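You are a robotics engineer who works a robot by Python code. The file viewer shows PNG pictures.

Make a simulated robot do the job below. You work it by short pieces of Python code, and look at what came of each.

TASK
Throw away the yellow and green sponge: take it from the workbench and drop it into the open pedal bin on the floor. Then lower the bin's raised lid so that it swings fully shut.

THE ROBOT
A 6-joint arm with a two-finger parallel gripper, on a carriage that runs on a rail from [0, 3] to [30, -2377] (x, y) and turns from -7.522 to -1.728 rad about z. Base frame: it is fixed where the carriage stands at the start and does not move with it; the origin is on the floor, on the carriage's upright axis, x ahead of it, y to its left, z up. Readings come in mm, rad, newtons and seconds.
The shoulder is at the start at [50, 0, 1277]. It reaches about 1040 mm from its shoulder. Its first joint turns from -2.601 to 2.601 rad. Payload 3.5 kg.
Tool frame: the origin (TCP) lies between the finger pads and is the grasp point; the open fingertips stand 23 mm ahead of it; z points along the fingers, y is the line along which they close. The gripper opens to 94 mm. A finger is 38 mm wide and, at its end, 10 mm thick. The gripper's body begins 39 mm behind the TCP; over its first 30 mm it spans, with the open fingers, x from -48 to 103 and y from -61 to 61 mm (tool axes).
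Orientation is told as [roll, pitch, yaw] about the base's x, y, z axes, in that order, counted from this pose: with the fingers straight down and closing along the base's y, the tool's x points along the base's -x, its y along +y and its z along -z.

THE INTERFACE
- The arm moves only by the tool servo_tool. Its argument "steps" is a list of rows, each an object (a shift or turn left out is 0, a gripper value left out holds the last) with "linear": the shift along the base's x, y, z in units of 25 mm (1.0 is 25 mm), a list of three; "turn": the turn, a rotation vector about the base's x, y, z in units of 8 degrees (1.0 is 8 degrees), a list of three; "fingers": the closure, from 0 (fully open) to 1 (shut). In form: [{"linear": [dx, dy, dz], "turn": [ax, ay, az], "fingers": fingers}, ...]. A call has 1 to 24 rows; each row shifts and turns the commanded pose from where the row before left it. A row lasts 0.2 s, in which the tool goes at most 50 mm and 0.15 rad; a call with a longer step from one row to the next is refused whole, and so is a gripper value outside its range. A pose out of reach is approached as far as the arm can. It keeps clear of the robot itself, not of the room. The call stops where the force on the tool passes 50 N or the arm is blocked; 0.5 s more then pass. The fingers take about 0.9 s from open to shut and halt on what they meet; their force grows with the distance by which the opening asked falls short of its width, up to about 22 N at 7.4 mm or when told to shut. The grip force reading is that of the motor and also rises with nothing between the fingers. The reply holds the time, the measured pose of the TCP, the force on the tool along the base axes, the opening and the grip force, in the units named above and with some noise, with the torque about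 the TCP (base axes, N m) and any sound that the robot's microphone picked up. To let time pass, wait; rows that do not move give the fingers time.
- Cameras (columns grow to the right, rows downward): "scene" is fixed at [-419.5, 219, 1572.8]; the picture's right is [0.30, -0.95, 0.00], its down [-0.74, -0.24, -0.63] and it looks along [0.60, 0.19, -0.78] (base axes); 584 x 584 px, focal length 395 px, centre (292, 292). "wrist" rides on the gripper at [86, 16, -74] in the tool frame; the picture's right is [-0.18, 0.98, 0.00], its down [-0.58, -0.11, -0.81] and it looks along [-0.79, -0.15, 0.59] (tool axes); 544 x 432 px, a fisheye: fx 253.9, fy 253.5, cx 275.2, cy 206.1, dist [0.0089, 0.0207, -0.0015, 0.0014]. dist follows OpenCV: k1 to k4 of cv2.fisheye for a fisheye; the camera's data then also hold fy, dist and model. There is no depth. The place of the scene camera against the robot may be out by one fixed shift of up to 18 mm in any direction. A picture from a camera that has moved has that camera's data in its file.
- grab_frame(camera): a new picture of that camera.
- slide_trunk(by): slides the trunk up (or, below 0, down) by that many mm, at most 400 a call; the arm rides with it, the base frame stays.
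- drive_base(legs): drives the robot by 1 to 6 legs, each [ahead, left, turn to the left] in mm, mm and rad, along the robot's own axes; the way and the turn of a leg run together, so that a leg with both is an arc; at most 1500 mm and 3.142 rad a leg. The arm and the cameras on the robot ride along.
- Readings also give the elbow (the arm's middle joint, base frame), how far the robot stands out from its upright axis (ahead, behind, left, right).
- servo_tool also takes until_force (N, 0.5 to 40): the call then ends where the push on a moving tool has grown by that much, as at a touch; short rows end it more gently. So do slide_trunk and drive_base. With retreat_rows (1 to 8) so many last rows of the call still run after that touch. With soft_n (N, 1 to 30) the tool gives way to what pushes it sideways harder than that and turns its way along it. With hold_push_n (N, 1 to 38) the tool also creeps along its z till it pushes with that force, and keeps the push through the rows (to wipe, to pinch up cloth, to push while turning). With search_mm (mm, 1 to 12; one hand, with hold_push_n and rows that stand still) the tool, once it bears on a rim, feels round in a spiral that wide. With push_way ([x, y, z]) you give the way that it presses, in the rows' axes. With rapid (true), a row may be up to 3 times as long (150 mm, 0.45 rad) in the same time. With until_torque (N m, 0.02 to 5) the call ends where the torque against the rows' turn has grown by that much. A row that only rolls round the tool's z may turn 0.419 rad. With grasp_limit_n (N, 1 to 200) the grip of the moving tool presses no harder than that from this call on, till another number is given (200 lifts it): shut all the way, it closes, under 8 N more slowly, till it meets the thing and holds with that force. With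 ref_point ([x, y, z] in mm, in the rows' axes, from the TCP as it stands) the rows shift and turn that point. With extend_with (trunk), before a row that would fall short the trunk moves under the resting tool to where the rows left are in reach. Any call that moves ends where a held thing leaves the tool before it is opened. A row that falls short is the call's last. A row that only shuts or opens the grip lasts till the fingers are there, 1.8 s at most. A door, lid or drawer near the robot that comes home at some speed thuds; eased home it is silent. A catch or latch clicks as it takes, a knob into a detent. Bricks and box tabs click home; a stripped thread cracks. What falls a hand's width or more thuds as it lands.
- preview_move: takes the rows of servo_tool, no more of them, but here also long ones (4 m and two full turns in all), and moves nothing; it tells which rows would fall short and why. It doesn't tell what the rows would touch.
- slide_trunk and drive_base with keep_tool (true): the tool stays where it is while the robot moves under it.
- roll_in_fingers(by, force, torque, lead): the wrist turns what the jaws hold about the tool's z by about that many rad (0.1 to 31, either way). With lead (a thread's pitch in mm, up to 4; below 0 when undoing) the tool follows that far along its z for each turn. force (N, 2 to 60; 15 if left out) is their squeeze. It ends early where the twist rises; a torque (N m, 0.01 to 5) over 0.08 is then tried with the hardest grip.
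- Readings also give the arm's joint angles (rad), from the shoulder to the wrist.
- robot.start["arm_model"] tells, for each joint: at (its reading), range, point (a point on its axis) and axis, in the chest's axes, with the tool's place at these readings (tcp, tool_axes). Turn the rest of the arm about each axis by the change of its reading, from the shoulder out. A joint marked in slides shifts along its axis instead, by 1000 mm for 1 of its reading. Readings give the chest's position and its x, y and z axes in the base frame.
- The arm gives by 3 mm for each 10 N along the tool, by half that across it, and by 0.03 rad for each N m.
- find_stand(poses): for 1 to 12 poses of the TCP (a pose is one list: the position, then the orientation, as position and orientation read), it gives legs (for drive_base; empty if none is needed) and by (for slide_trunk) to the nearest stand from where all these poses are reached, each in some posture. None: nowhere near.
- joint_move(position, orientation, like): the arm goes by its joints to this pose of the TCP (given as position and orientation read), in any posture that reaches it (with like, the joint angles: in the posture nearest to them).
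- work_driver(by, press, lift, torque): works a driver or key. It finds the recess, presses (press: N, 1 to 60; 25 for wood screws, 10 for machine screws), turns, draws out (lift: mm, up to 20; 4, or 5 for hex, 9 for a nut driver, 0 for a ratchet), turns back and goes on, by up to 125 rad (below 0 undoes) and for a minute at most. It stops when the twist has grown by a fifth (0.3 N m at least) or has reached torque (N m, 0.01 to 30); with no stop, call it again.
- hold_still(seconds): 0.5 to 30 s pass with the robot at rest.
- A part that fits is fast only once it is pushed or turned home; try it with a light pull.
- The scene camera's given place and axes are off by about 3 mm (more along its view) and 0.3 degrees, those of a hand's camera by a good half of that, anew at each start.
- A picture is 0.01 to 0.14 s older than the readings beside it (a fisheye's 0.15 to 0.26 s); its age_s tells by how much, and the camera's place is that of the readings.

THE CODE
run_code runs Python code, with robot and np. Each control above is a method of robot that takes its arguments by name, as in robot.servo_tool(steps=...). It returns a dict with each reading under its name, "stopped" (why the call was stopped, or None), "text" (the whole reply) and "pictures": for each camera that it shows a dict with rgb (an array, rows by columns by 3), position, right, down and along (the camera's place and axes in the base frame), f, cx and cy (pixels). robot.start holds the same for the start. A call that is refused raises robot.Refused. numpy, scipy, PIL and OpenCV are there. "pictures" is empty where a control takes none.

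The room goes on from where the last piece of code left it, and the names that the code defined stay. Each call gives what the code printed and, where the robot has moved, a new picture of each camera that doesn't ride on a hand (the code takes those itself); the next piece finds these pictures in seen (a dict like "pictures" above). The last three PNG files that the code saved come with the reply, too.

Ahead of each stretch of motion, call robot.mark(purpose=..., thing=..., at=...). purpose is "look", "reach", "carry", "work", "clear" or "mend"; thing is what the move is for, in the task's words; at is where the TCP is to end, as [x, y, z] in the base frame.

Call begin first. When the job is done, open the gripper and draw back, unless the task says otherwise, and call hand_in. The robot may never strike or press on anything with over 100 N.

Request:
begin()

```text
The code runs in /workdir/runs/start0.
time: 0.0
position: [-189.1, 469.5, 1106.1]
orientation: [0.0, -0.001, -0.001]
wrist_force: [0.2, 0.3, -0.4]
ft_torque: [0.0, 0.02, 0.06]
width: 94.4
gripper_force: 0.1
joint angles: [-2.04, 0.0, 0.063, 0.063, 0.0, -1.571, 2.04]
elbow: [-142.6, 382.9, 1277.3]
trunk travel left (down, up): [-802.0, 168.0]
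robot x, y, heading: [-2.5, -0.7, -0.001]
stands out: [218.0, 305.0, 531.0, 2589.0]
chest position: [-0.2, 0.3, 1277.4]
chest axes: [[1.0, 0.0, 0.0], [0.0, 1.0, 0.0], [0.0, 0.0, 1.0]]
at 0 s; pictures: scene
```

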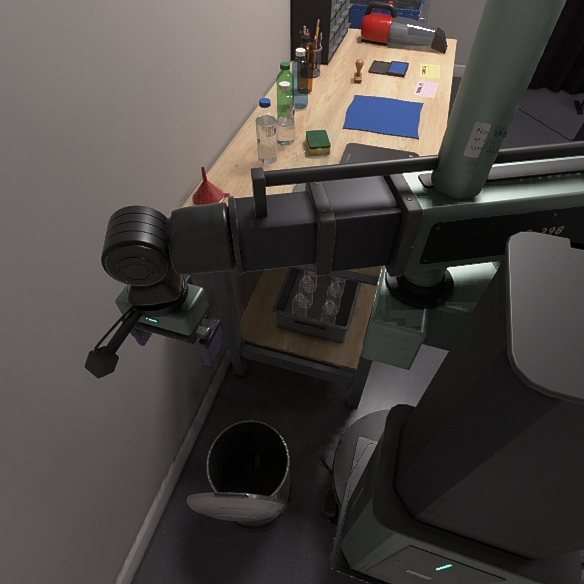

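```python
import pprint
from PIL import Image
s=robot.start
for k,v in s.items():
    if k not in('pictures','text'): print(k, v)
p=s['pictures']['scene']
print({k:v for k,v in p.items() if k!='rgb'})
r=robot.grab_frame(camera='wrist')
w=r['pictures']['wrist']
print({k:v for k,v in w.items() if k!='rgb'})
Image.fromarray(p['rgb']).resize((1168,1168),Image.LANCZOS).save('scene.png')
Image.fromarray(w['rgb']).resize((1088,864),Image.LANCZOS).save('wrist.png')
```

```text
stopped None
time 0.0
position [-189.1, 469.5, 1106.1]
orientation [0.0, -0.001, -0.001]
wrist_force [0.2, 0.3, -0.4]
ft_torque [0.0, 0.02, 0.06]
width 94.4
gripper_force 0.1
joint angles [-2.04, 0.0, 0.063, 0.063, 0.0, -1.571, 2.04]
elbow [-142.6, 382.9, 1277.3]
trunk travel left (down, up) [-802.0, 168.0]
robot x, y, heading [-2.5, -0.7, -0.001]
stands out [218.0, 305.0, 531.0, 2589.0]
chest position [-0.2, 0.3, 1277.4]
chest axes [[1.0, 0.0, 0.0], [0.0, 1.0, 0.0], [0.0, 0.0, 1.0]]
arm_model {'at': [-2.04064, 0.0, 0.06353, 0.06353, 0.0, -1.5708, 2.04064], 'range': [[-2.56563, 2.56563], [0.0, 0.0], [0.0, 0.24435], [0.0, 0.24435], [-2.86234, 2.86234], [-2.00713, 2.00713], [-3.00197, 3.00197]], 'point': [[50.0, 0.0, -110.0], [50.0, 0.0, 0.0], [-105.6, 306.4, 0.0], [-143.4, 380.9, 0.0], [-143.4, 380.9, 0.0], [-188.7, 470.1, 0.0], [-188.7, 470.1, -65.0]], 'axis': [[0.0, 0.0, -1.0], [0.0, 0.0, 0.0], [-0.4528, 0.8916, 0.0], [-0.4528, 0.8916, 0.0], [-0.4528, 0.8916, 0.0], [0.8916, 0.4528, 0.0001], [0.0, 0.0001, -1.0]], 'slides': [False, False, True, True, False, False, False], 'tcp': [-188.7, 470.1, -172.0], 'tool_axes': [[-1.0, 0.0, 0.0], [0.0, 1.0, 0.0001], [0.0, 0.0001, -1.0]]}
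{'position': array([-419.5,  219. , 1572.8]), 'right': array([ 0.3044, -0.9526,  0.    ]), 'down': array([-0.7384, -0.236 , -0.6317]), 'along': array([ 0.6017,  0.1923, -0.7752]), 'f': 394.9, 'cx': 292.0, 'cy': 292.0, 'age_s': 0.086}
{'position': array([-273.8,  486. , 1181.4]), 'right': array([1.837e-01, 9.830e-01, 4.000e-04]), 'down': array([ 0.5824, -0.1092,  0.8055]), 'along': array([ 0.7918, -0.1478, -0.5925]), 'f': 253.9, 'cx': 275.2, 'cy': 206.1, 'fy': 253.5, 'dist': array([ 0.0089,  0.0207, -0.0015,  0.0014]), 'model': 'fisheye', 'age_s': 0.183}
at 0 s; pictures: scene.png, wrist.png
```

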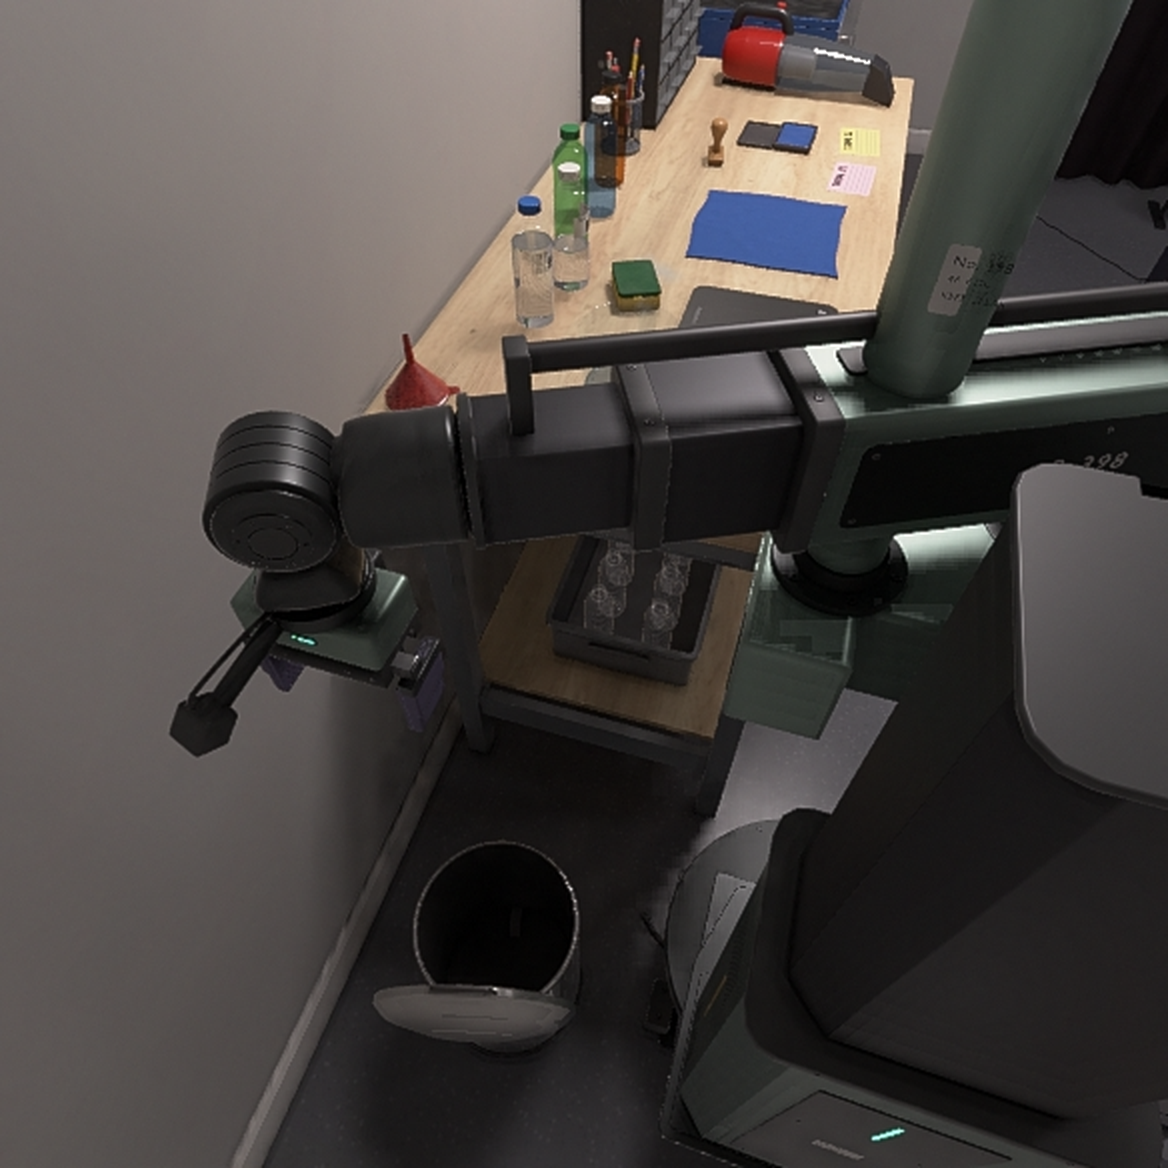

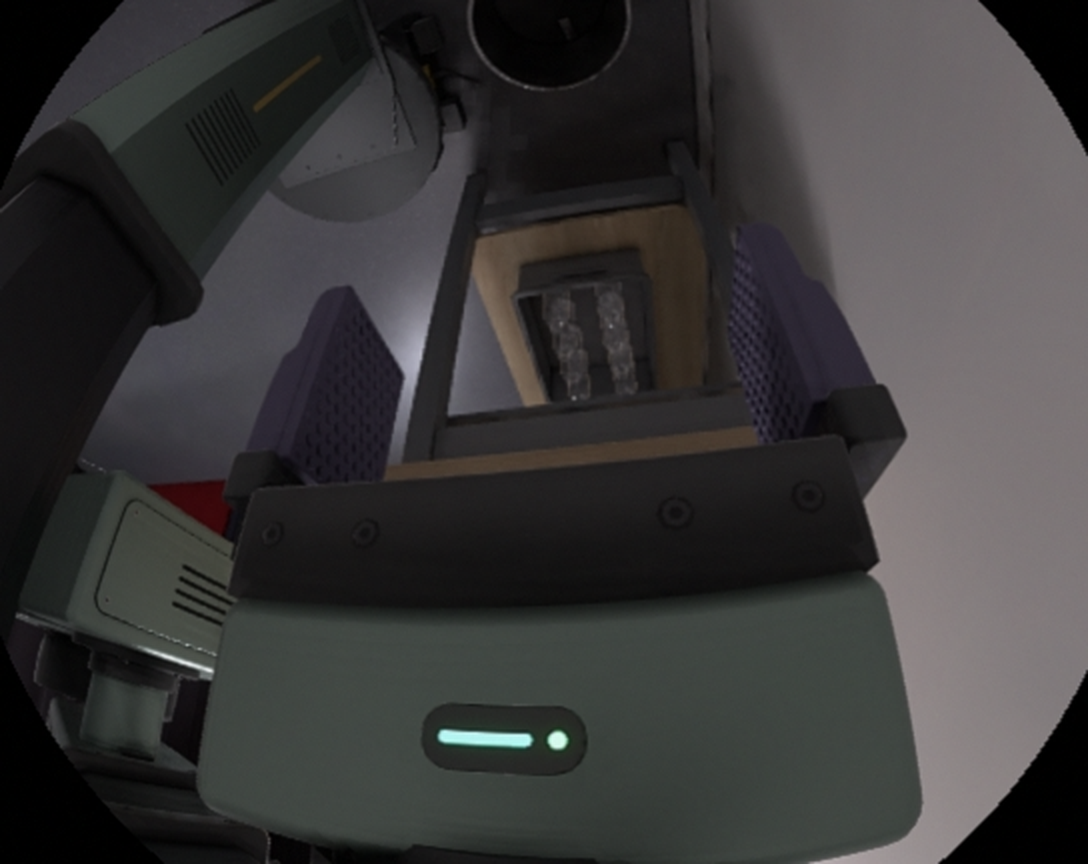

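```python
import cv2
S0=p; W0=w
def ray(c,u,v):
    if c.get('model')=='fisheye':
        K=np.array([[c['f'],0,c['cx']],[0,c['fy'],c['cy']],[0,0,1.]])
        xd=(u-c['cx'])/c['f']; yd=(v-c['cy'])/c['fy']; td=np.hypot(xd,yd); t=td; k=c['dist']
        for i in range(30):
            t=td/(1+k[0]*t**2+k[1]*t**4+k[2]*t**6+k[3]*t**8)
        s=np.sin(t)/max(td,1e-9)
        d=c['right']*xd*s+c['down']*yd*s+c['along']*np.cos(t)
    else:
        d=c['right']*(u-c['cx'])/c['f']+c['down']*(v-c['cy'])/c['f']+c['along']
    return np.array(c['position'],float), d/np.linalg.norm(d)
def proj(c,P):
    q=np.array(P,float)-c['position']; x,y,z=q@c['right'],q@c['down'],q@c['along']
    if c.get('model')=='fisheye':
        r=np.hypot(x,y); t=np.arctan2(r,z); k=c['dist']; td=t*(1+k[0]*t**2+k[1]*t**4+k[2]*t**6+k[3]*t**8)
        return np.array([c['cx']+c['f']*td*x/r,c['cy']+c['fy']*td*y/r])
    return np.array([c['cx']+c['f']*x/z,c['cy']+c['f']*y/z])
def onz(c,u,v,z):
    o,d=ray(c,u,v); return o+d*(z-o[2])/d[2]
def tri(*obs):
    A=np.zeros((3,3));b=np.zeros(3);R=[]
    for c,u,v in obs:
        o,d=ray(c,u,v);M=np.eye(3)-np.outer(d,d);A+=M;b+=M@o;R.append((o,M))
    P=np.linalg.solve(A,b); return P.round(1),[round(float(np.linalg.norm(M@(P-o))),1) for o,M in R]
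def crop(c,box,sc,name,gain=1.0,gam=1.0,grid=20):
    x0,y0,x1,y1=box
    im=c['rgb'][y0:y1,x0:x1].astype(float)/255
    im=np.clip((im*gain)**gam,0,1)
    im=cv2.resize((im*255).astype(np.uint8),None,fx=sc,fy=sc,interpolation=cv2.INTER_CUBIC)
    im=np.ascontiguousarray(im)
    if grid:
        for x in range((x0//grid+1)*grid,x1,grid):
            X=int((x-x0+.5)*sc); cv2.line(im,(X,0),(X,10),(255,255,0),1); cv2.putText(im,str(x),(X-12,22),0,0.4,(255,255,0),1)
        for y in range((y0//grid+1)*grid,y1,grid):
            Y=int((y-y0+.5)*sc); cv2.line(im,(0,Y),(10,Y),(255,255,0),1); cv2.putText(im,str(y),(12,Y+4),0,0.4,(255,255,0),1)
    Image.fromarray(im).save(name); return im
crop(S0,(170,400,350,560),6,'a.png',gain=1.5,gam=0.6)
crop(S0,(230,50,400,200),6,'b.png',gain=1,gam=1)
crop(W0,(180,0,400,140),5,'c.png',gain=1.5,gam=0.6)
```

```text
at 0 s; pictures: a.png, b.png, c.png
```

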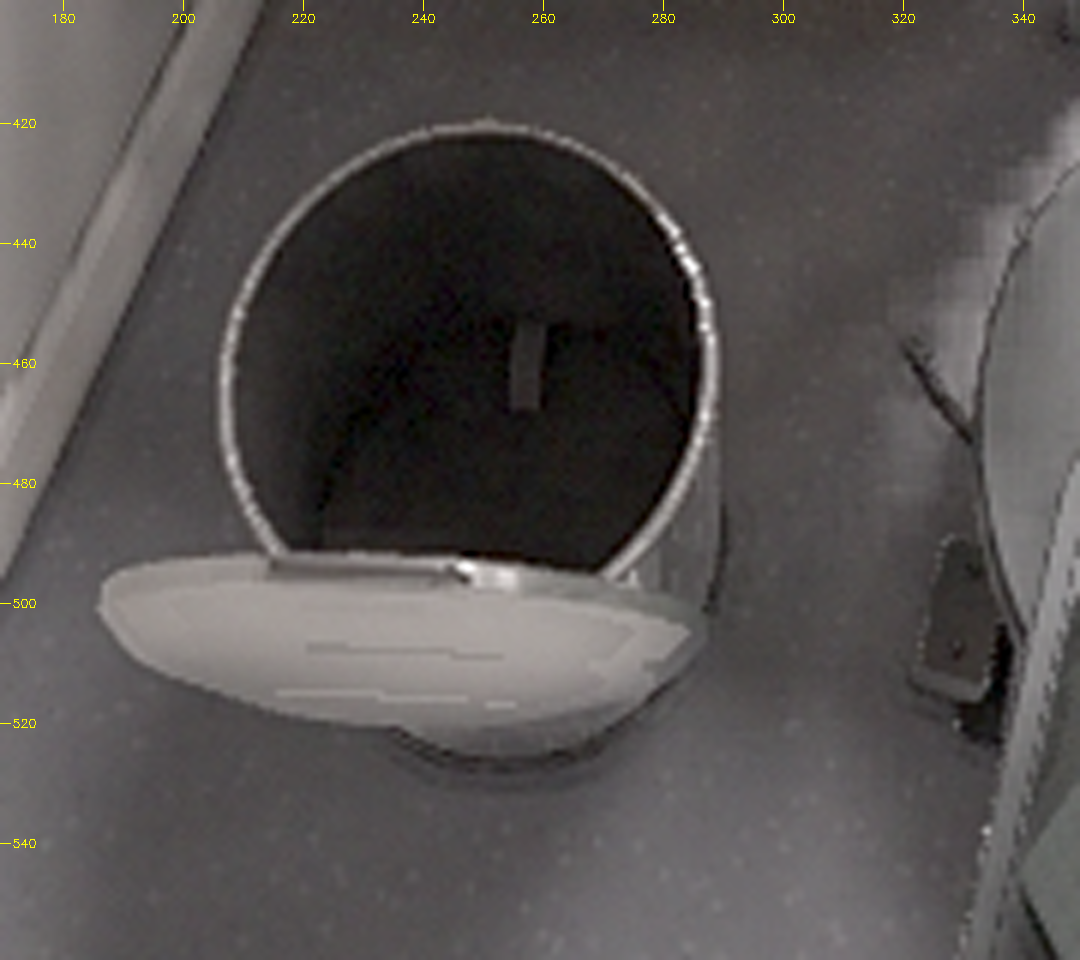

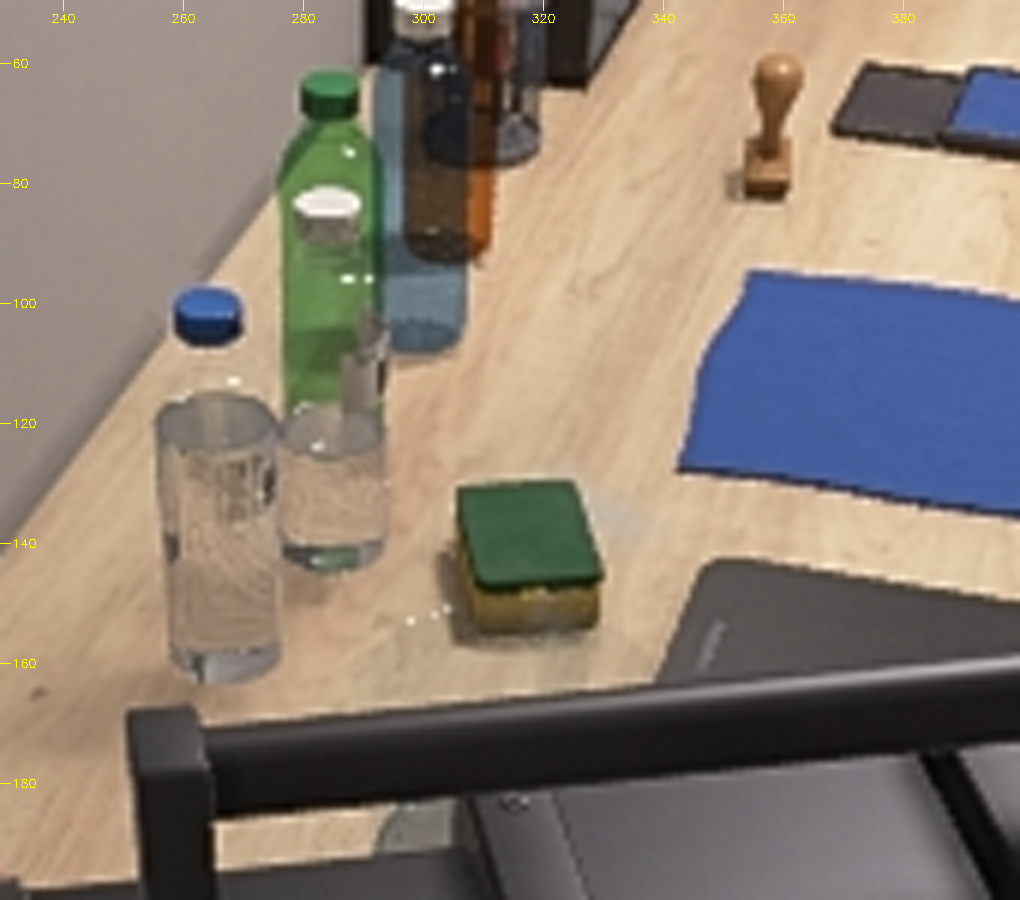

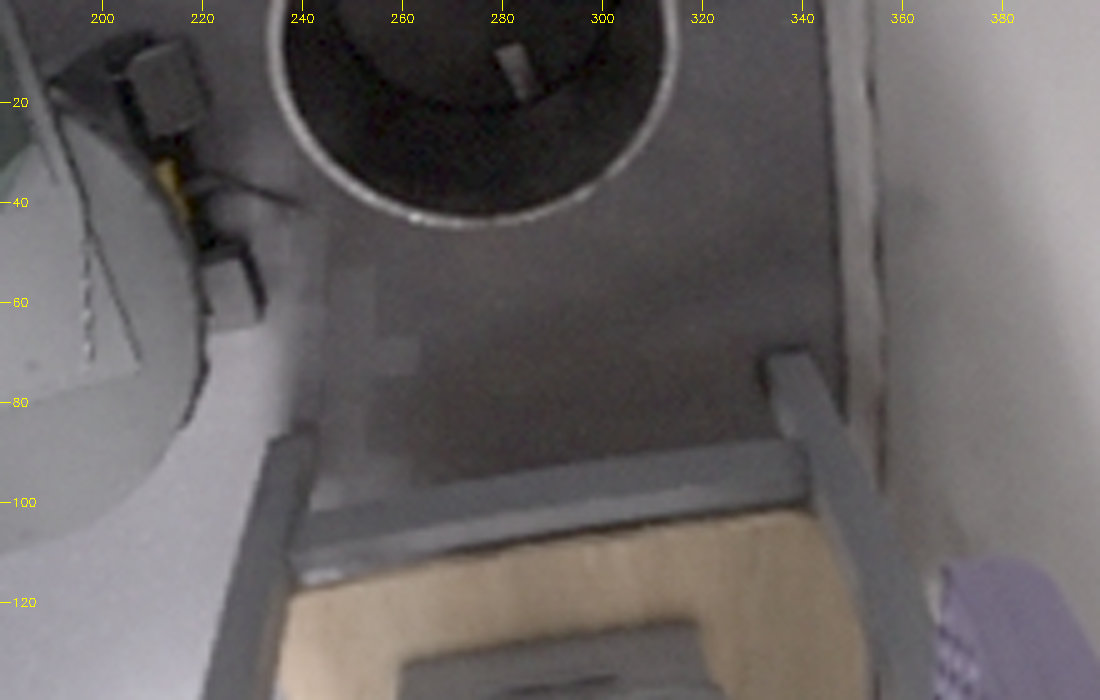

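```python
from scipy.optimize import least_squares
def A(X,Y,x0=170,y0=400,sc=6): return (X/sc+x0-.5, Y/sc+y0-.5)
rimS=[A(*q) for q in [(490,127),(400,140),(320,187),(260,265),(227,380),(240,480),(275,545),(600,160),(665,220),(705,310),(710,400),(680,490),(620,565)]]
rimW=[A(*q,180,0,5) for q in [(275,40),(290,115),(340,180),(415,215),(480,221),(560,203),(630,155),(665,90),(671,30)]]
def res(x):
    out=[]
    for c,pts in((S0,rimS),(W0,rimW)):
        for u,v in pts:
            P=onz(c,u,v,x[2]); out.append(np.hypot(P[0]-x[0],P[1]-x[1])-x[3])
    return out
f=least_squares(res,[-100,400,280,120]); print(f.x, np.round(f.fun,1))
# legs
print('leg L',tri((S0,240,376),(W0,*A(790,352,180,0,5))))
print('leg R',tri((S0,353,408),(W0,*A(292,436,180,0,5))))
print(onz(S0,240,376,0),onz(W0,*A(790,352,180,0,5),0),onz(S0,353,408,0),onz(W0,*A(292,436,180,0,5),0))
print('wall base',[onz(S0,*q,0).round() for q in [(135,584),(170,497),(213,400)]])
print('wall base',[onz(W0,*A(*q,180,0,5),0).round() for q in [(825,0),(845,400)]])
for z in (750,800,850,900,950):
    print(z,'sponge',onz(S0,318,148,z).round(),'bench corner',onz(S0,183,205,z).round(),onz(S0,456,39,z).round(),onz(S0,349,28,z).round(), 'W edge',onz(W0,195,234,z).round(),onz(W0,375,214,z).round())
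```

```text
[-123.7954989   455.04524209  334.20014804  119.44494493] [  5.8   6.3   5.1   1.8  -0.9  -2.4  -3.4   5.3   4.8   4.    3.7   1.6
  -0.9   2.1  -0.8  -3.7  -8.2 -10.1  -8.7  -3.4  -0.2   2.4]
leg L (array([ 328.1,  717.5, -127.2]), [7.8, 7.8])
leg R (array([308.8, 177.6, -62.9]), [6.3, 6.3])
[ 2.80035631e+02  6.81616978e+02 -2.27373675e-13] [261.94044556 694.05369744   0.        ] [287.40468533 179.43028622   0.        ] [272.77467346 193.44115777   0.        ]
wall base [array([-502.,  721.,    0.]), array([-242.,  738.,    0.]), array([143., 747.,   0.])]
wall base [array([-83., 747.,   0.]), array([321., 748.,   0.])]
750 sponge [926. 545. 750.] bench corner [461. 875. 750.] [2248.  103.  750.] [2237.  715.  750.] W edge [414.  70. 750.] [402. 681. 750.]
800 sponge [844. 525. 800.] bench corner [407. 835. 800.] [2086.  110.  800.] [2075.  685.  800.] W edge [334. 118. 800.] [324. 658. 800.]
850 sponge [762. 505. 850.] bench corner [354. 795. 850.] [1924.  117.  850.] [1914.  654.  850.] W edge [255. 167. 850.] [246. 636. 850.]
900 sponge [681. 485. 900.] bench corner [300. 756. 900.] [1762.  124.  900.] [1753.  624.  900.] W edge [175. 215. 900.] [167. 613. 900.]
950 sponge [599. 465. 950.] bench corner [247. 716. 950.] [1600.  131.  950.] [1591.  594.  950.] W edge [ 95. 263. 950.] [ 89. 590. 950.]
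at 0 s; pictures: none, as the robot has not moved
```

```python
im=crop(S0,(70,180,260,390),5,'a.png',gain=1.5,gam=0.7)
pts={'cam':(-273.8,486,1181.4),'tcp':(-189.1,469.5,1106.1),'t1':(-189.1,469.5-47,1083),'t2':(-189.1,469.5+47,1083),'wr':(-189.1,469.5,1277.4)}
for k,P in pts.items():
    u,v=proj(S0,P); print(k,u,v); cv2.circle(im,(int((u-70+.5)*5),int((v-180+.5)*5)),4,(255,0,0),-1)
Image.fromarray(im).save('a.png')
crop(S0,(220,250,400,420),6,'b.png',gain=1.5,gam=0.6)
crop(W0,(190,60,400,250),5,'c.png',gain=1.5,gam=0.6)
```

```text
cam 104.56423129909882 360.41674331429726
tcp 170.71112240433257 339.1996804946774
t1 204.35718307877323 356.643342116242
t2 145.66935416088182 339.3915907367332
wr 131.97547253056783 251.5018587752371
at 0 s; pictures: a.png, b.png, c.png
```

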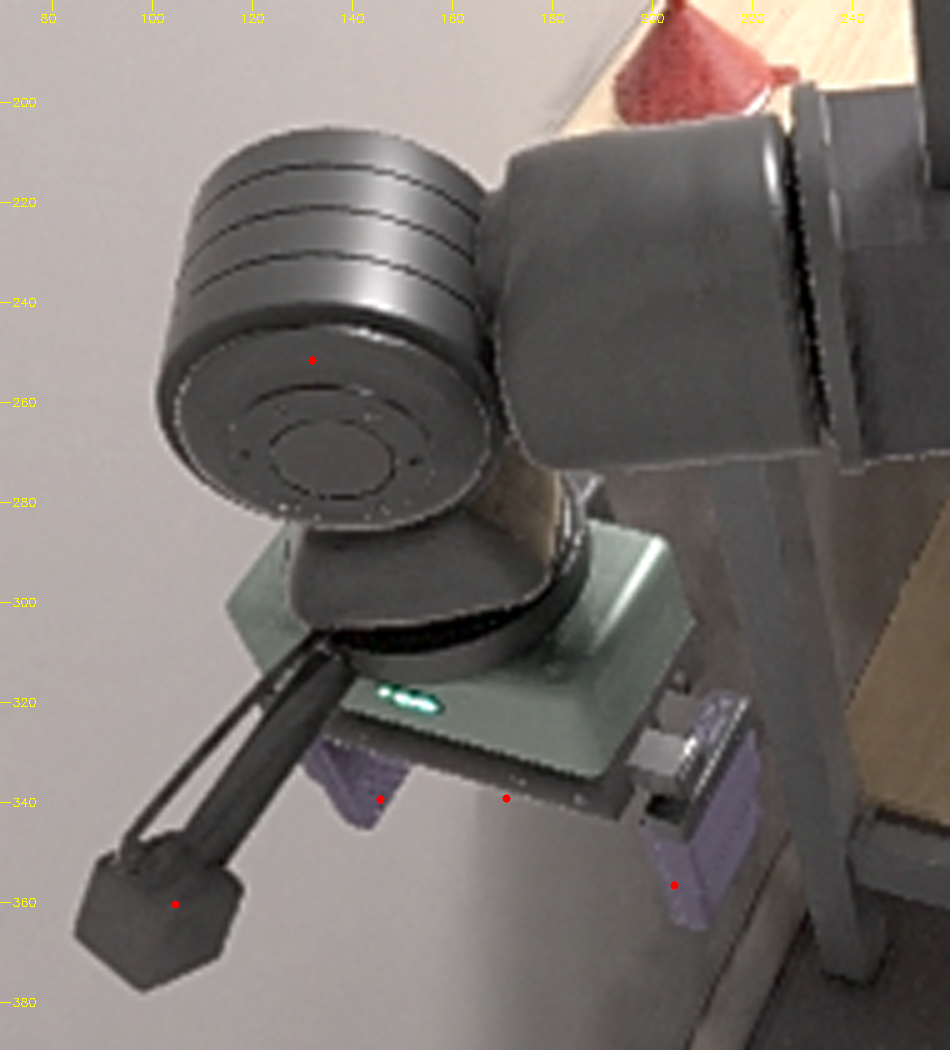

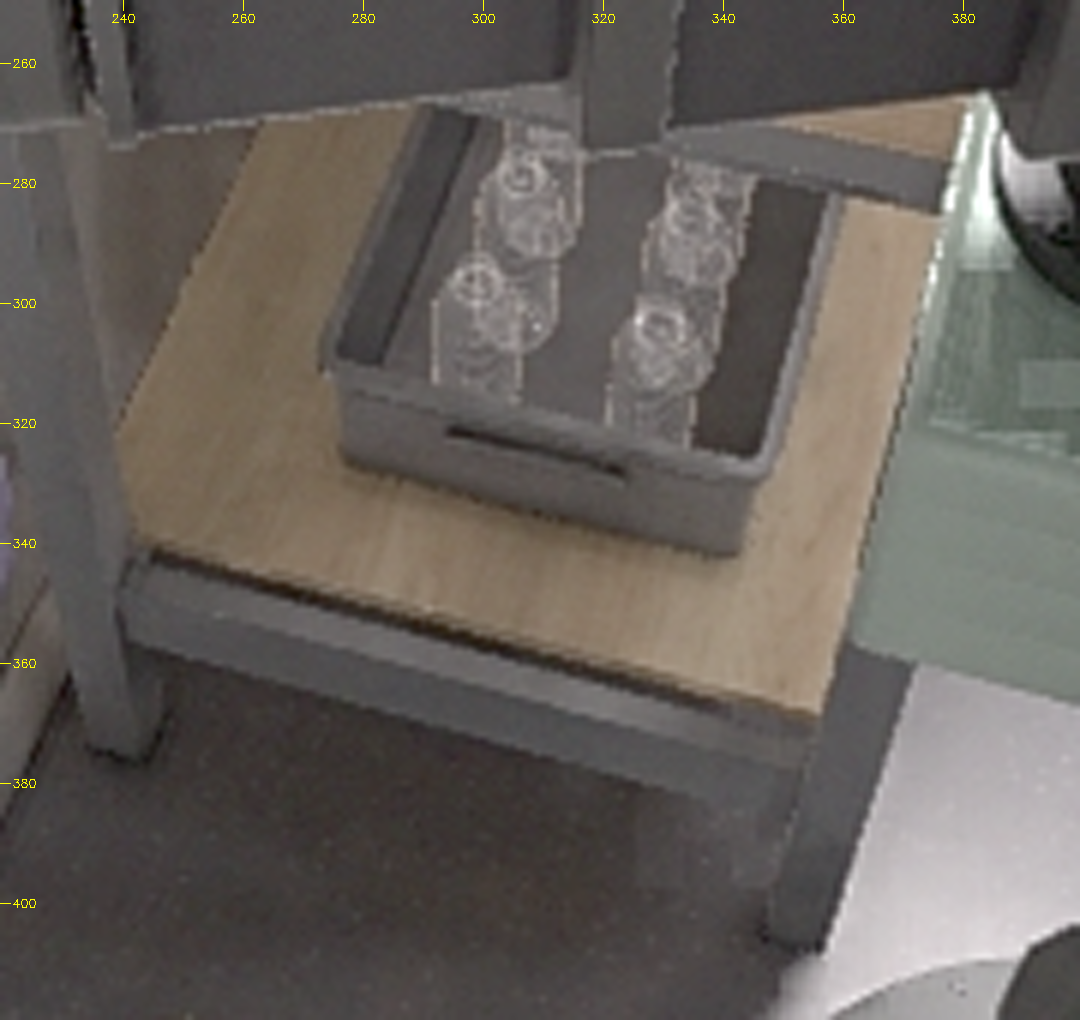

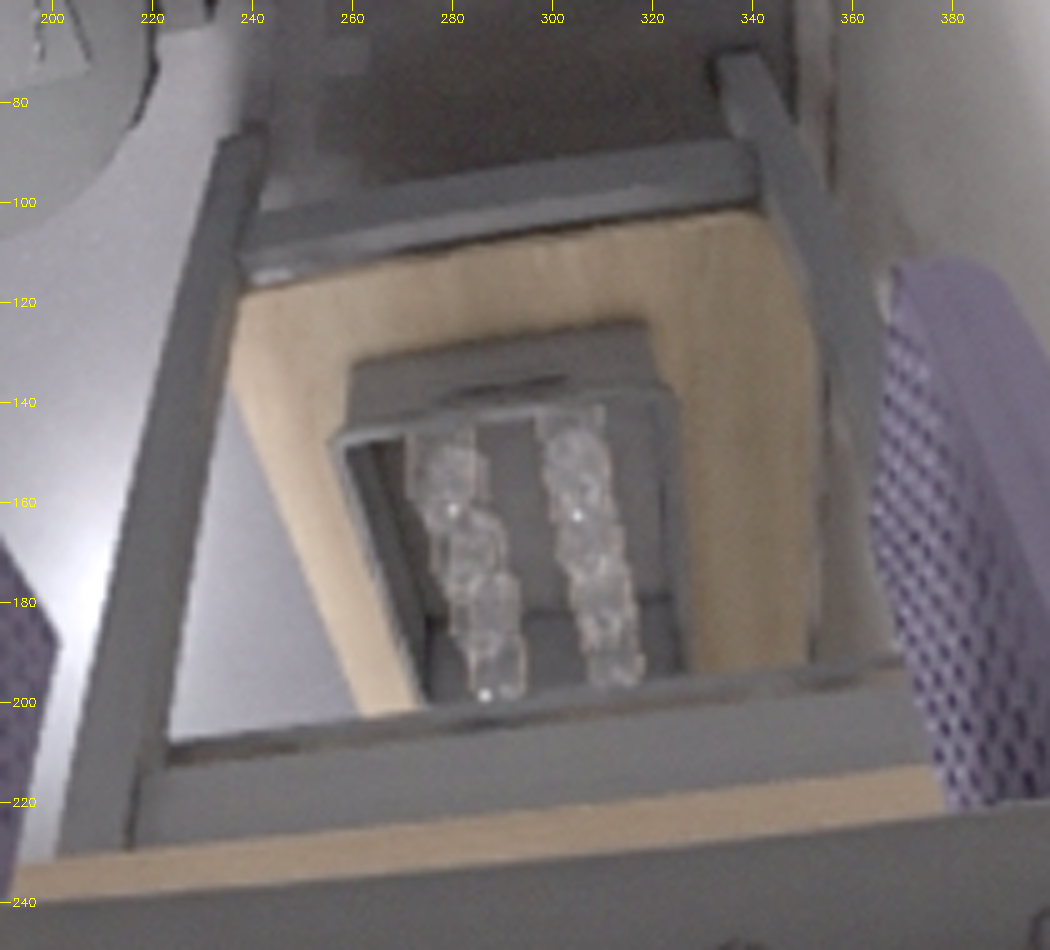

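```python
for q in [(305.8,130.2),(324.8,129.2),(329.5,145.5),(308.5,146.8)]: print(onz(S0,*q,930).round())
for q in [(309,154.5),(328.5,154)]: print(onz(S0,*q,900).round())
for n,q in dict(blue=(267,159),white=(285,141),funnel=(208,197),glass=(312,187)).items(): print(n,onz(S0,*q,900).round())
print(robot.preview_move(steps=[{'linear':[480/25,-20/25,50/25],'turn':[0,0,0]}])['text'])
print(robot.preview_move(steps=[{'linear':[480/25,-20/25,0],'turn':[0,0,0]},{'linear':[380/25,30/25,0],'turn':[0,0,2.5]},{'linear':[0,0,-190/25]}])['text'])
print(robot.preview_move(steps=[{'linear':[0,0,-1]}]*12)['text'])
print(robot.preview_move(steps=[{'linear':[0,0,1]}]*6)['text'])
print(robot.find_stand(poses=[[670,480,920,0,0,0.4],[-120,455,450,0,0,0]]))
```

```text
[719. 537. 930.]
[744. 482. 930.]
[656. 444. 930.]
[629. 502. 930.]
[637. 502. 900.]
[658. 446. 900.]
blue [575. 616. 900.]
white [688. 596. 900.]
funnel [352. 707. 900.]
glass [482. 448. 900.]
would fall short: row 1 (row 1: the arm can't take that pose from this posture; short by 471.0 mm and 0.0 rad; the last pose is in reach with the trunk moved by 50.0 mm; with extend_with the robot looks for a place from which the rows are in reach)
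would fall short: row 2, 3 (row 2: the arm can't take that pose from this posture; short by 120.0 mm and 0.105 rad; no clear posture reaches the last pose from here; with extend_with the robot looks for a place from which the rows are in reach)
would fall short: row 1, 2, 3, 4, 5, 6, 7, 8, 9, 10, 11, 12 (row 1: the arm can't take that pose from this posture; short by 25.0 mm and 0.0 rad; the last pose is in reach with the trunk moved by -300.0 mm; with extend_with the robot looks for a place from which the rows are in reach)
would fall short: row 1, 2, 3, 4, 5, 6 (row 1: the arm can't take that pose from this posture; short by 25.0 mm and 0.0 rad; the last pose is in reach with the trunk moved by 150.0 mm; with extend_with the robot looks for a place from which the rows are in reach)
{'stopped': None, 'text': 'legs: None\nby: None', 'legs': None, 'by': None, 'pictures': {}}
at 0 s; pictures: scene
```

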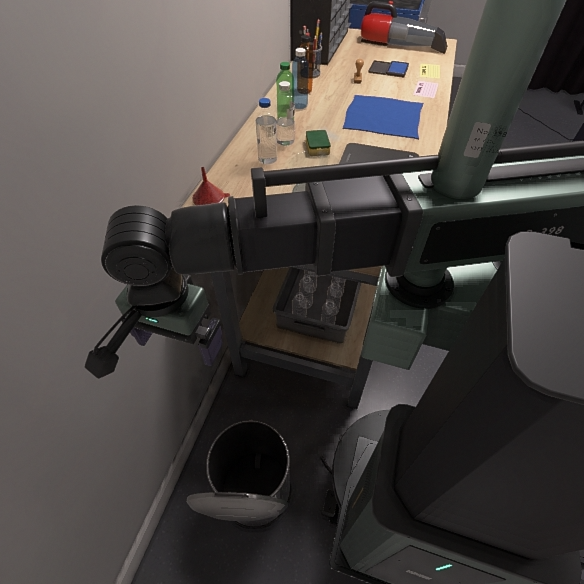

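```python
P0=np.array([-189.1,469.5,1106.1])
def arc(a0,r0,a1,r1,n,yaw=0):
    rows=[];pp=np.array([50+r0*np.cos(a0),r0*np.sin(a0)])
    for i in range(1,n+1):
        a=a0+(a1-a0)*i/n;r=r0+(r1-r0)*i/n
        q=np.array([50+r*np.cos(a),r*np.sin(a)])
        rows.append({'linear':[*( (q-pp)/25).tolist(),0],'turn':[0,0,float(np.degrees(yaw/n)/8)]});pp=q
    return rows
print(robot.preview_move(steps=arc(2.0406,527.3,0.65,527.3,20))['text'])
print(robot.preview_move(steps=arc(2.0406,527.3,0.65,790,20))['text'])
print(robot.preview_move(steps=arc(2.0406,527.3,0.65,790,20,0.4))['text'])
for ps in ([[685,490,920,0,0,0.4]],[[685,490,1106,0,0,0.4]],[[-120,455,450,0,0,0]],[[-120,455,600,0,0,0]],[[-120,455,400,0,0,0]],[[-260,455,500,0,0,0]]):
    print(ps,robot.find_stand(poses=ps)['text'].replace('\n',' '))
```

```text
every row is in reach
every row is in reach
every row is in reach
[[685, 490, 920, 0, 0, 0.4]] legs: None by: None
[[685, 490, 1106, 0, 0, 0.4]] legs: [] by: 0.0
[[-120, 455, 450, 0, 0, 0]] legs: None by: None
[[-120, 455, 600, 0, 0, 0]] legs: None by: None
[[-120, 455, 400, 0, 0, 0]] legs: None by: None
[[-260, 455, 500, 0, 0, 0]] legs: None by: None
at 0 s; pictures: scene
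```

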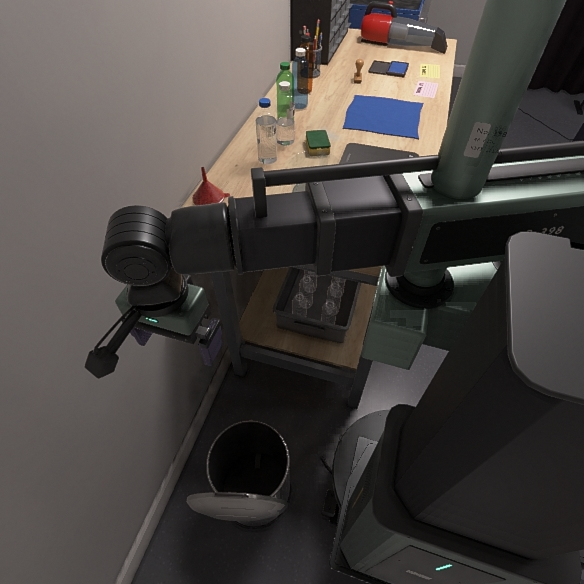

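```python
def pv(P,yaw=0,rv=None):
    d=(np.array(P)-P0)/25
    t=robot.preview_move(steps=[{'linear':d.tolist(),'turn':[0,0,float(np.degrees(yaw)/8)] if rv is None else list(np.degrees(rv)/8)}])['text']
    return t
for dz in (-100,-150,-175,-186,-200,-250):
    print(dz,pv([685,490,1106.1+dz],0.4)[-170:]); print('   ',robot.find_stand(poses=[[685,490,1106.1+dz,0,0,0.4]])['text'].replace('\n',' '))
for dz in (-400,-500,-600,-650,-700,-750,-800):
    print(dz,pv([-120,455,1106.1+dz],0)[-170:]); print('   ',robot.find_stand(poses=[[-120,455,1106.1+dz,0,0,0]])['text'].replace('\n',' '))
```

```text
-100 ort by 856.0 mm and 0.401 rad; the last pose is in reach with the trunk moved by -100.0 mm; with extend_with the robot looks for a place from which the rows are in reach)
    legs: [] by: -100.0
-150 ort by 875.0 mm and 0.401 rad; the last pose is in reach with the trunk moved by -150.0 mm; with extend_with the robot looks for a place from which the rows are in reach)
    legs: None by: None
-175 posture; short by 880.0 mm and 0.401 rad; no clear posture reaches the last pose from here; with extend_with the robot looks for a place from which the rows are in reach)
    legs: None by: None
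-186 posture; short by 882.0 mm and 0.401 rad; no clear posture reaches the last pose from here; with extend_with the robot looks for a place from which the rows are in reach)
    legs: None by: None
-200 ort by 891.0 mm and 0.401 rad; the last pose is in reach with the trunk moved by -200.0 mm; with extend_with the robot looks for a place from which the rows are in reach)
    legs: [] by: -200.0
-250 ort by 905.0 mm and 0.401 rad; the last pose is in reach with the trunk moved by -250.0 mm; with extend_with the robot looks for a place from which the rows are in reach)
    legs: None by: None
-400 short by 406.0 mm and 0.0 rad; the last pose is in reach with the trunk moved by -400.0 mm; with extend_with the robot looks for a place from which the rows are in reach)
    legs: [] by: -400.0
-500 short by 504.0 mm and 0.0 rad; the last pose is in reach with the trunk moved by -500.0 mm; with extend_with the robot looks for a place from which the rows are in reach)
    legs: [] by: -500.0
-600 short by 604.0 mm and 0.0 rad; the last pose is in reach with the trunk moved by -600.0 mm; with extend_with the robot looks for a place from which the rows are in reach)
    legs: [] by: -600.0
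-650 short by 653.0 mm and 0.0 rad; the last pose is in reach with the trunk moved by -650.0 mm; with extend_with the robot looks for a place from which the rows are in reach)
    legs: None by: None
-700 short by 703.0 mm and 0.0 rad; the last pose is in reach with the trunk moved by -700.0 mm; with extend_with the robot looks for a place from which the rows are in reach)
    legs: [] by: -700.0
-750 short by 753.0 mm and 0.0 rad; the last pose is in reach with the trunk moved by -750.0 mm; with extend_with the robot looks for a place from which the rows are in reach)
    legs: None by: None
-800 short by 803.0 mm and 0.0 rad; the last pose is in reach with the trunk moved by -800.0 mm; with extend_with the robot looks for a place from which the rows are in reach)
    legs: [] by: -800.0
at 0 s; pictures: scene
```

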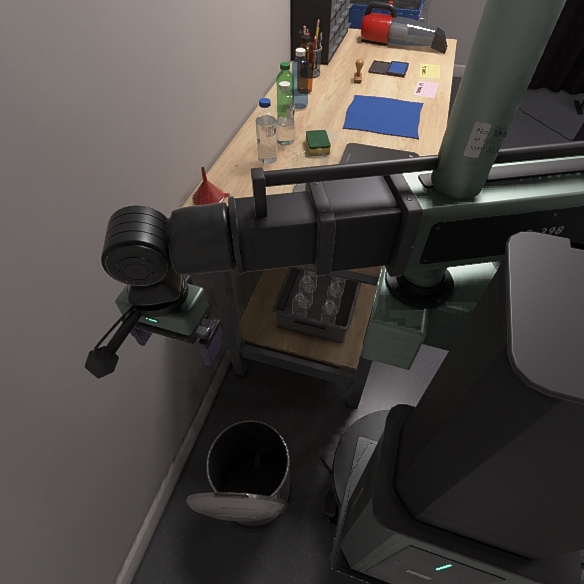

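```python
from scipy.spatial.transform import Rotation as Rot
def prof(n):
    t=np.linspace(0,1,n+1); return t*t*(3-2*t)*0.6+t*0.4
def line(d,rv=(0,0,0),n=None,fing=None,vmax=42):
    d=np.array(d,float);rv=np.array(rv,float)
    if n is None: n=int(max(2,np.ceil(max(np.linalg.norm(d)*1.3/vmax,np.linalg.norm(rv)*1.3/0.13))))
    ds=np.diff(prof(n)); rows=[]
    for s_ in ds:
        r={'linear':(d*s_/25).tolist(),'turn':(np.degrees(rv*s_)/8).tolist()}
        if fing is not None: r['fingers']=fing
        rows.append(r)
    return rows
def show(r):
    for k in ('stopped','time','position','orientation','wrist_force','width','gripper_force','joint angles','trunk travel left (down, up)'): print(k,r.get(k))
    for l in r['text'].split('\n'):
        if 'sound' in l.lower() or 'heard' in l.lower(): print(l)
def wpic(name='w.png',gain=1.0,gam=0.8):
    c=robot.grab_frame(camera='wrist')['pictures']['wrist']; crop(c,(0,0,544,432),2,name,gain,gam,grid=40); return c
rows=line([330+189.1,472-469.5,0],[0,0,0.25])
print(robot.preview_move(steps=rows)['text'])
robot.mark(purpose='reach',thing='yellow and green sponge',at=[330,472,1106])
r=robot.servo_tool(steps=rows); print(r['text'])
W1=wpic()
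```

```text
every row is in reach
time: 4.0
position: [330.6, 470.9, 1104.9]
orientation: [0.0, 0.0, 0.251]
wrist_force: [-0.2, -0.3, -0.1]
ft_torque: [-0.02, 0.0, -0.01]
width: 94.4
gripper_force: 0.0
joint angles: [-1.033, 0.0, 0.075, 0.075, 0.0, -1.571, 0.782]
elbow: [280.7, 386.0, 1279.9]
joints allow a turn about the tool's z of: [2.094, -3.665]
trunk travel left (down, up): [-802.0, 168.0]
robot x, y, heading: [-2.5, -0.7, -0.001]
stands out: [382.0, 287.0, 535.0, 2589.0]
chest position: [-0.2, 0.3, 1277.4]
chest axes: [[1.0, 0.0, 0.0], [0.0, 1.0, 0.0], [0.0, 0.0, 1.0]]
at 4 s; pictures: scene, w.png
```

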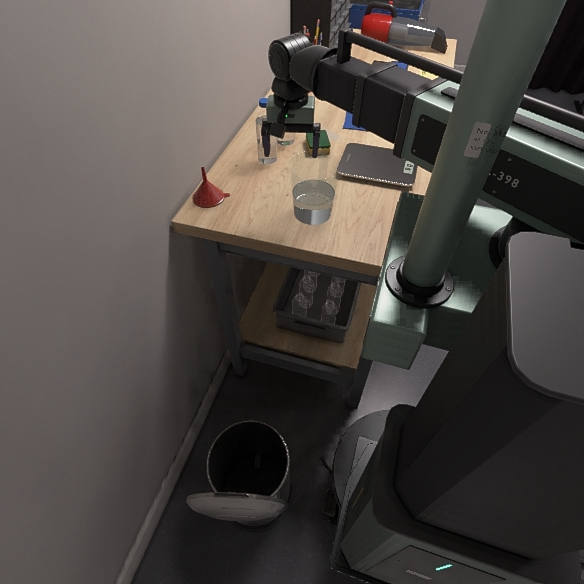

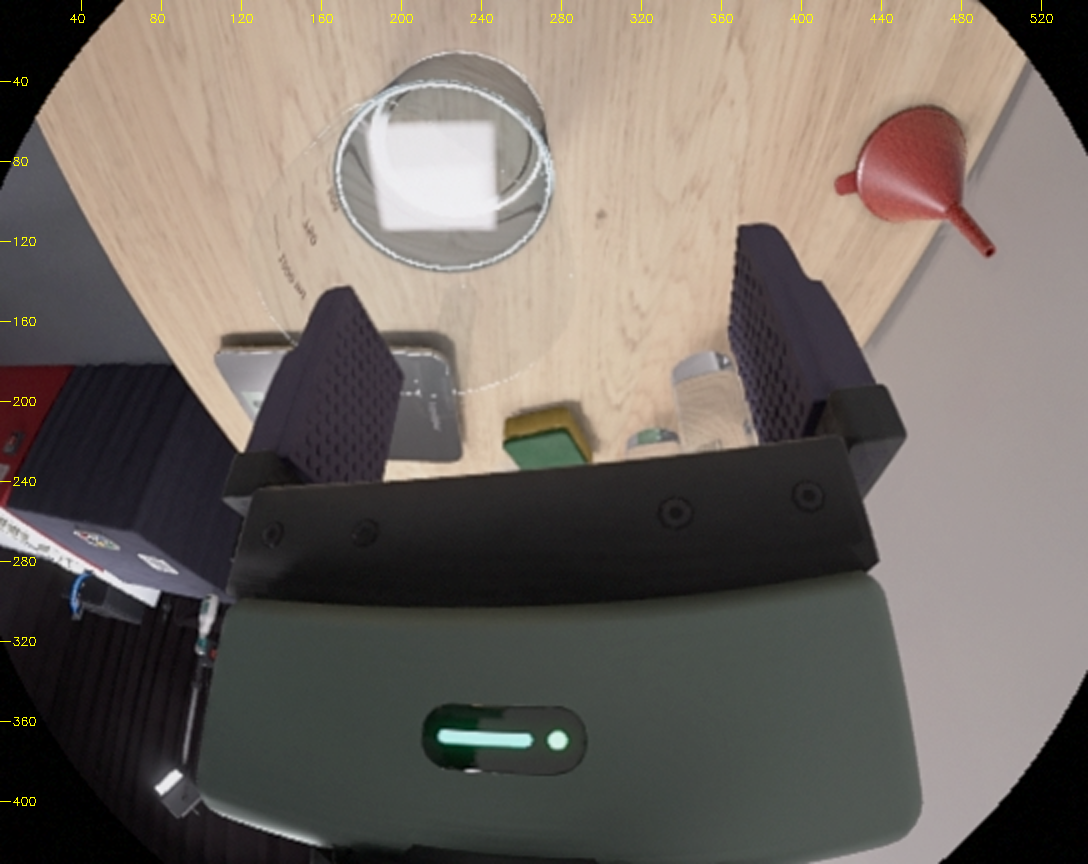

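```python
S1=seen['scene']
crop(S1,(240,90,380,240),7,'a.png',gain=1,gam=1.5)
crop(W1,(100,10,320,240),5,'b.png',gain=1.05,gam=2.5)
crop(W1,(230,90,510,250),4,'c.png',gain=1,gam=1)
```

```text
at 4 s; pictures: a.png, b.png, c.png
```

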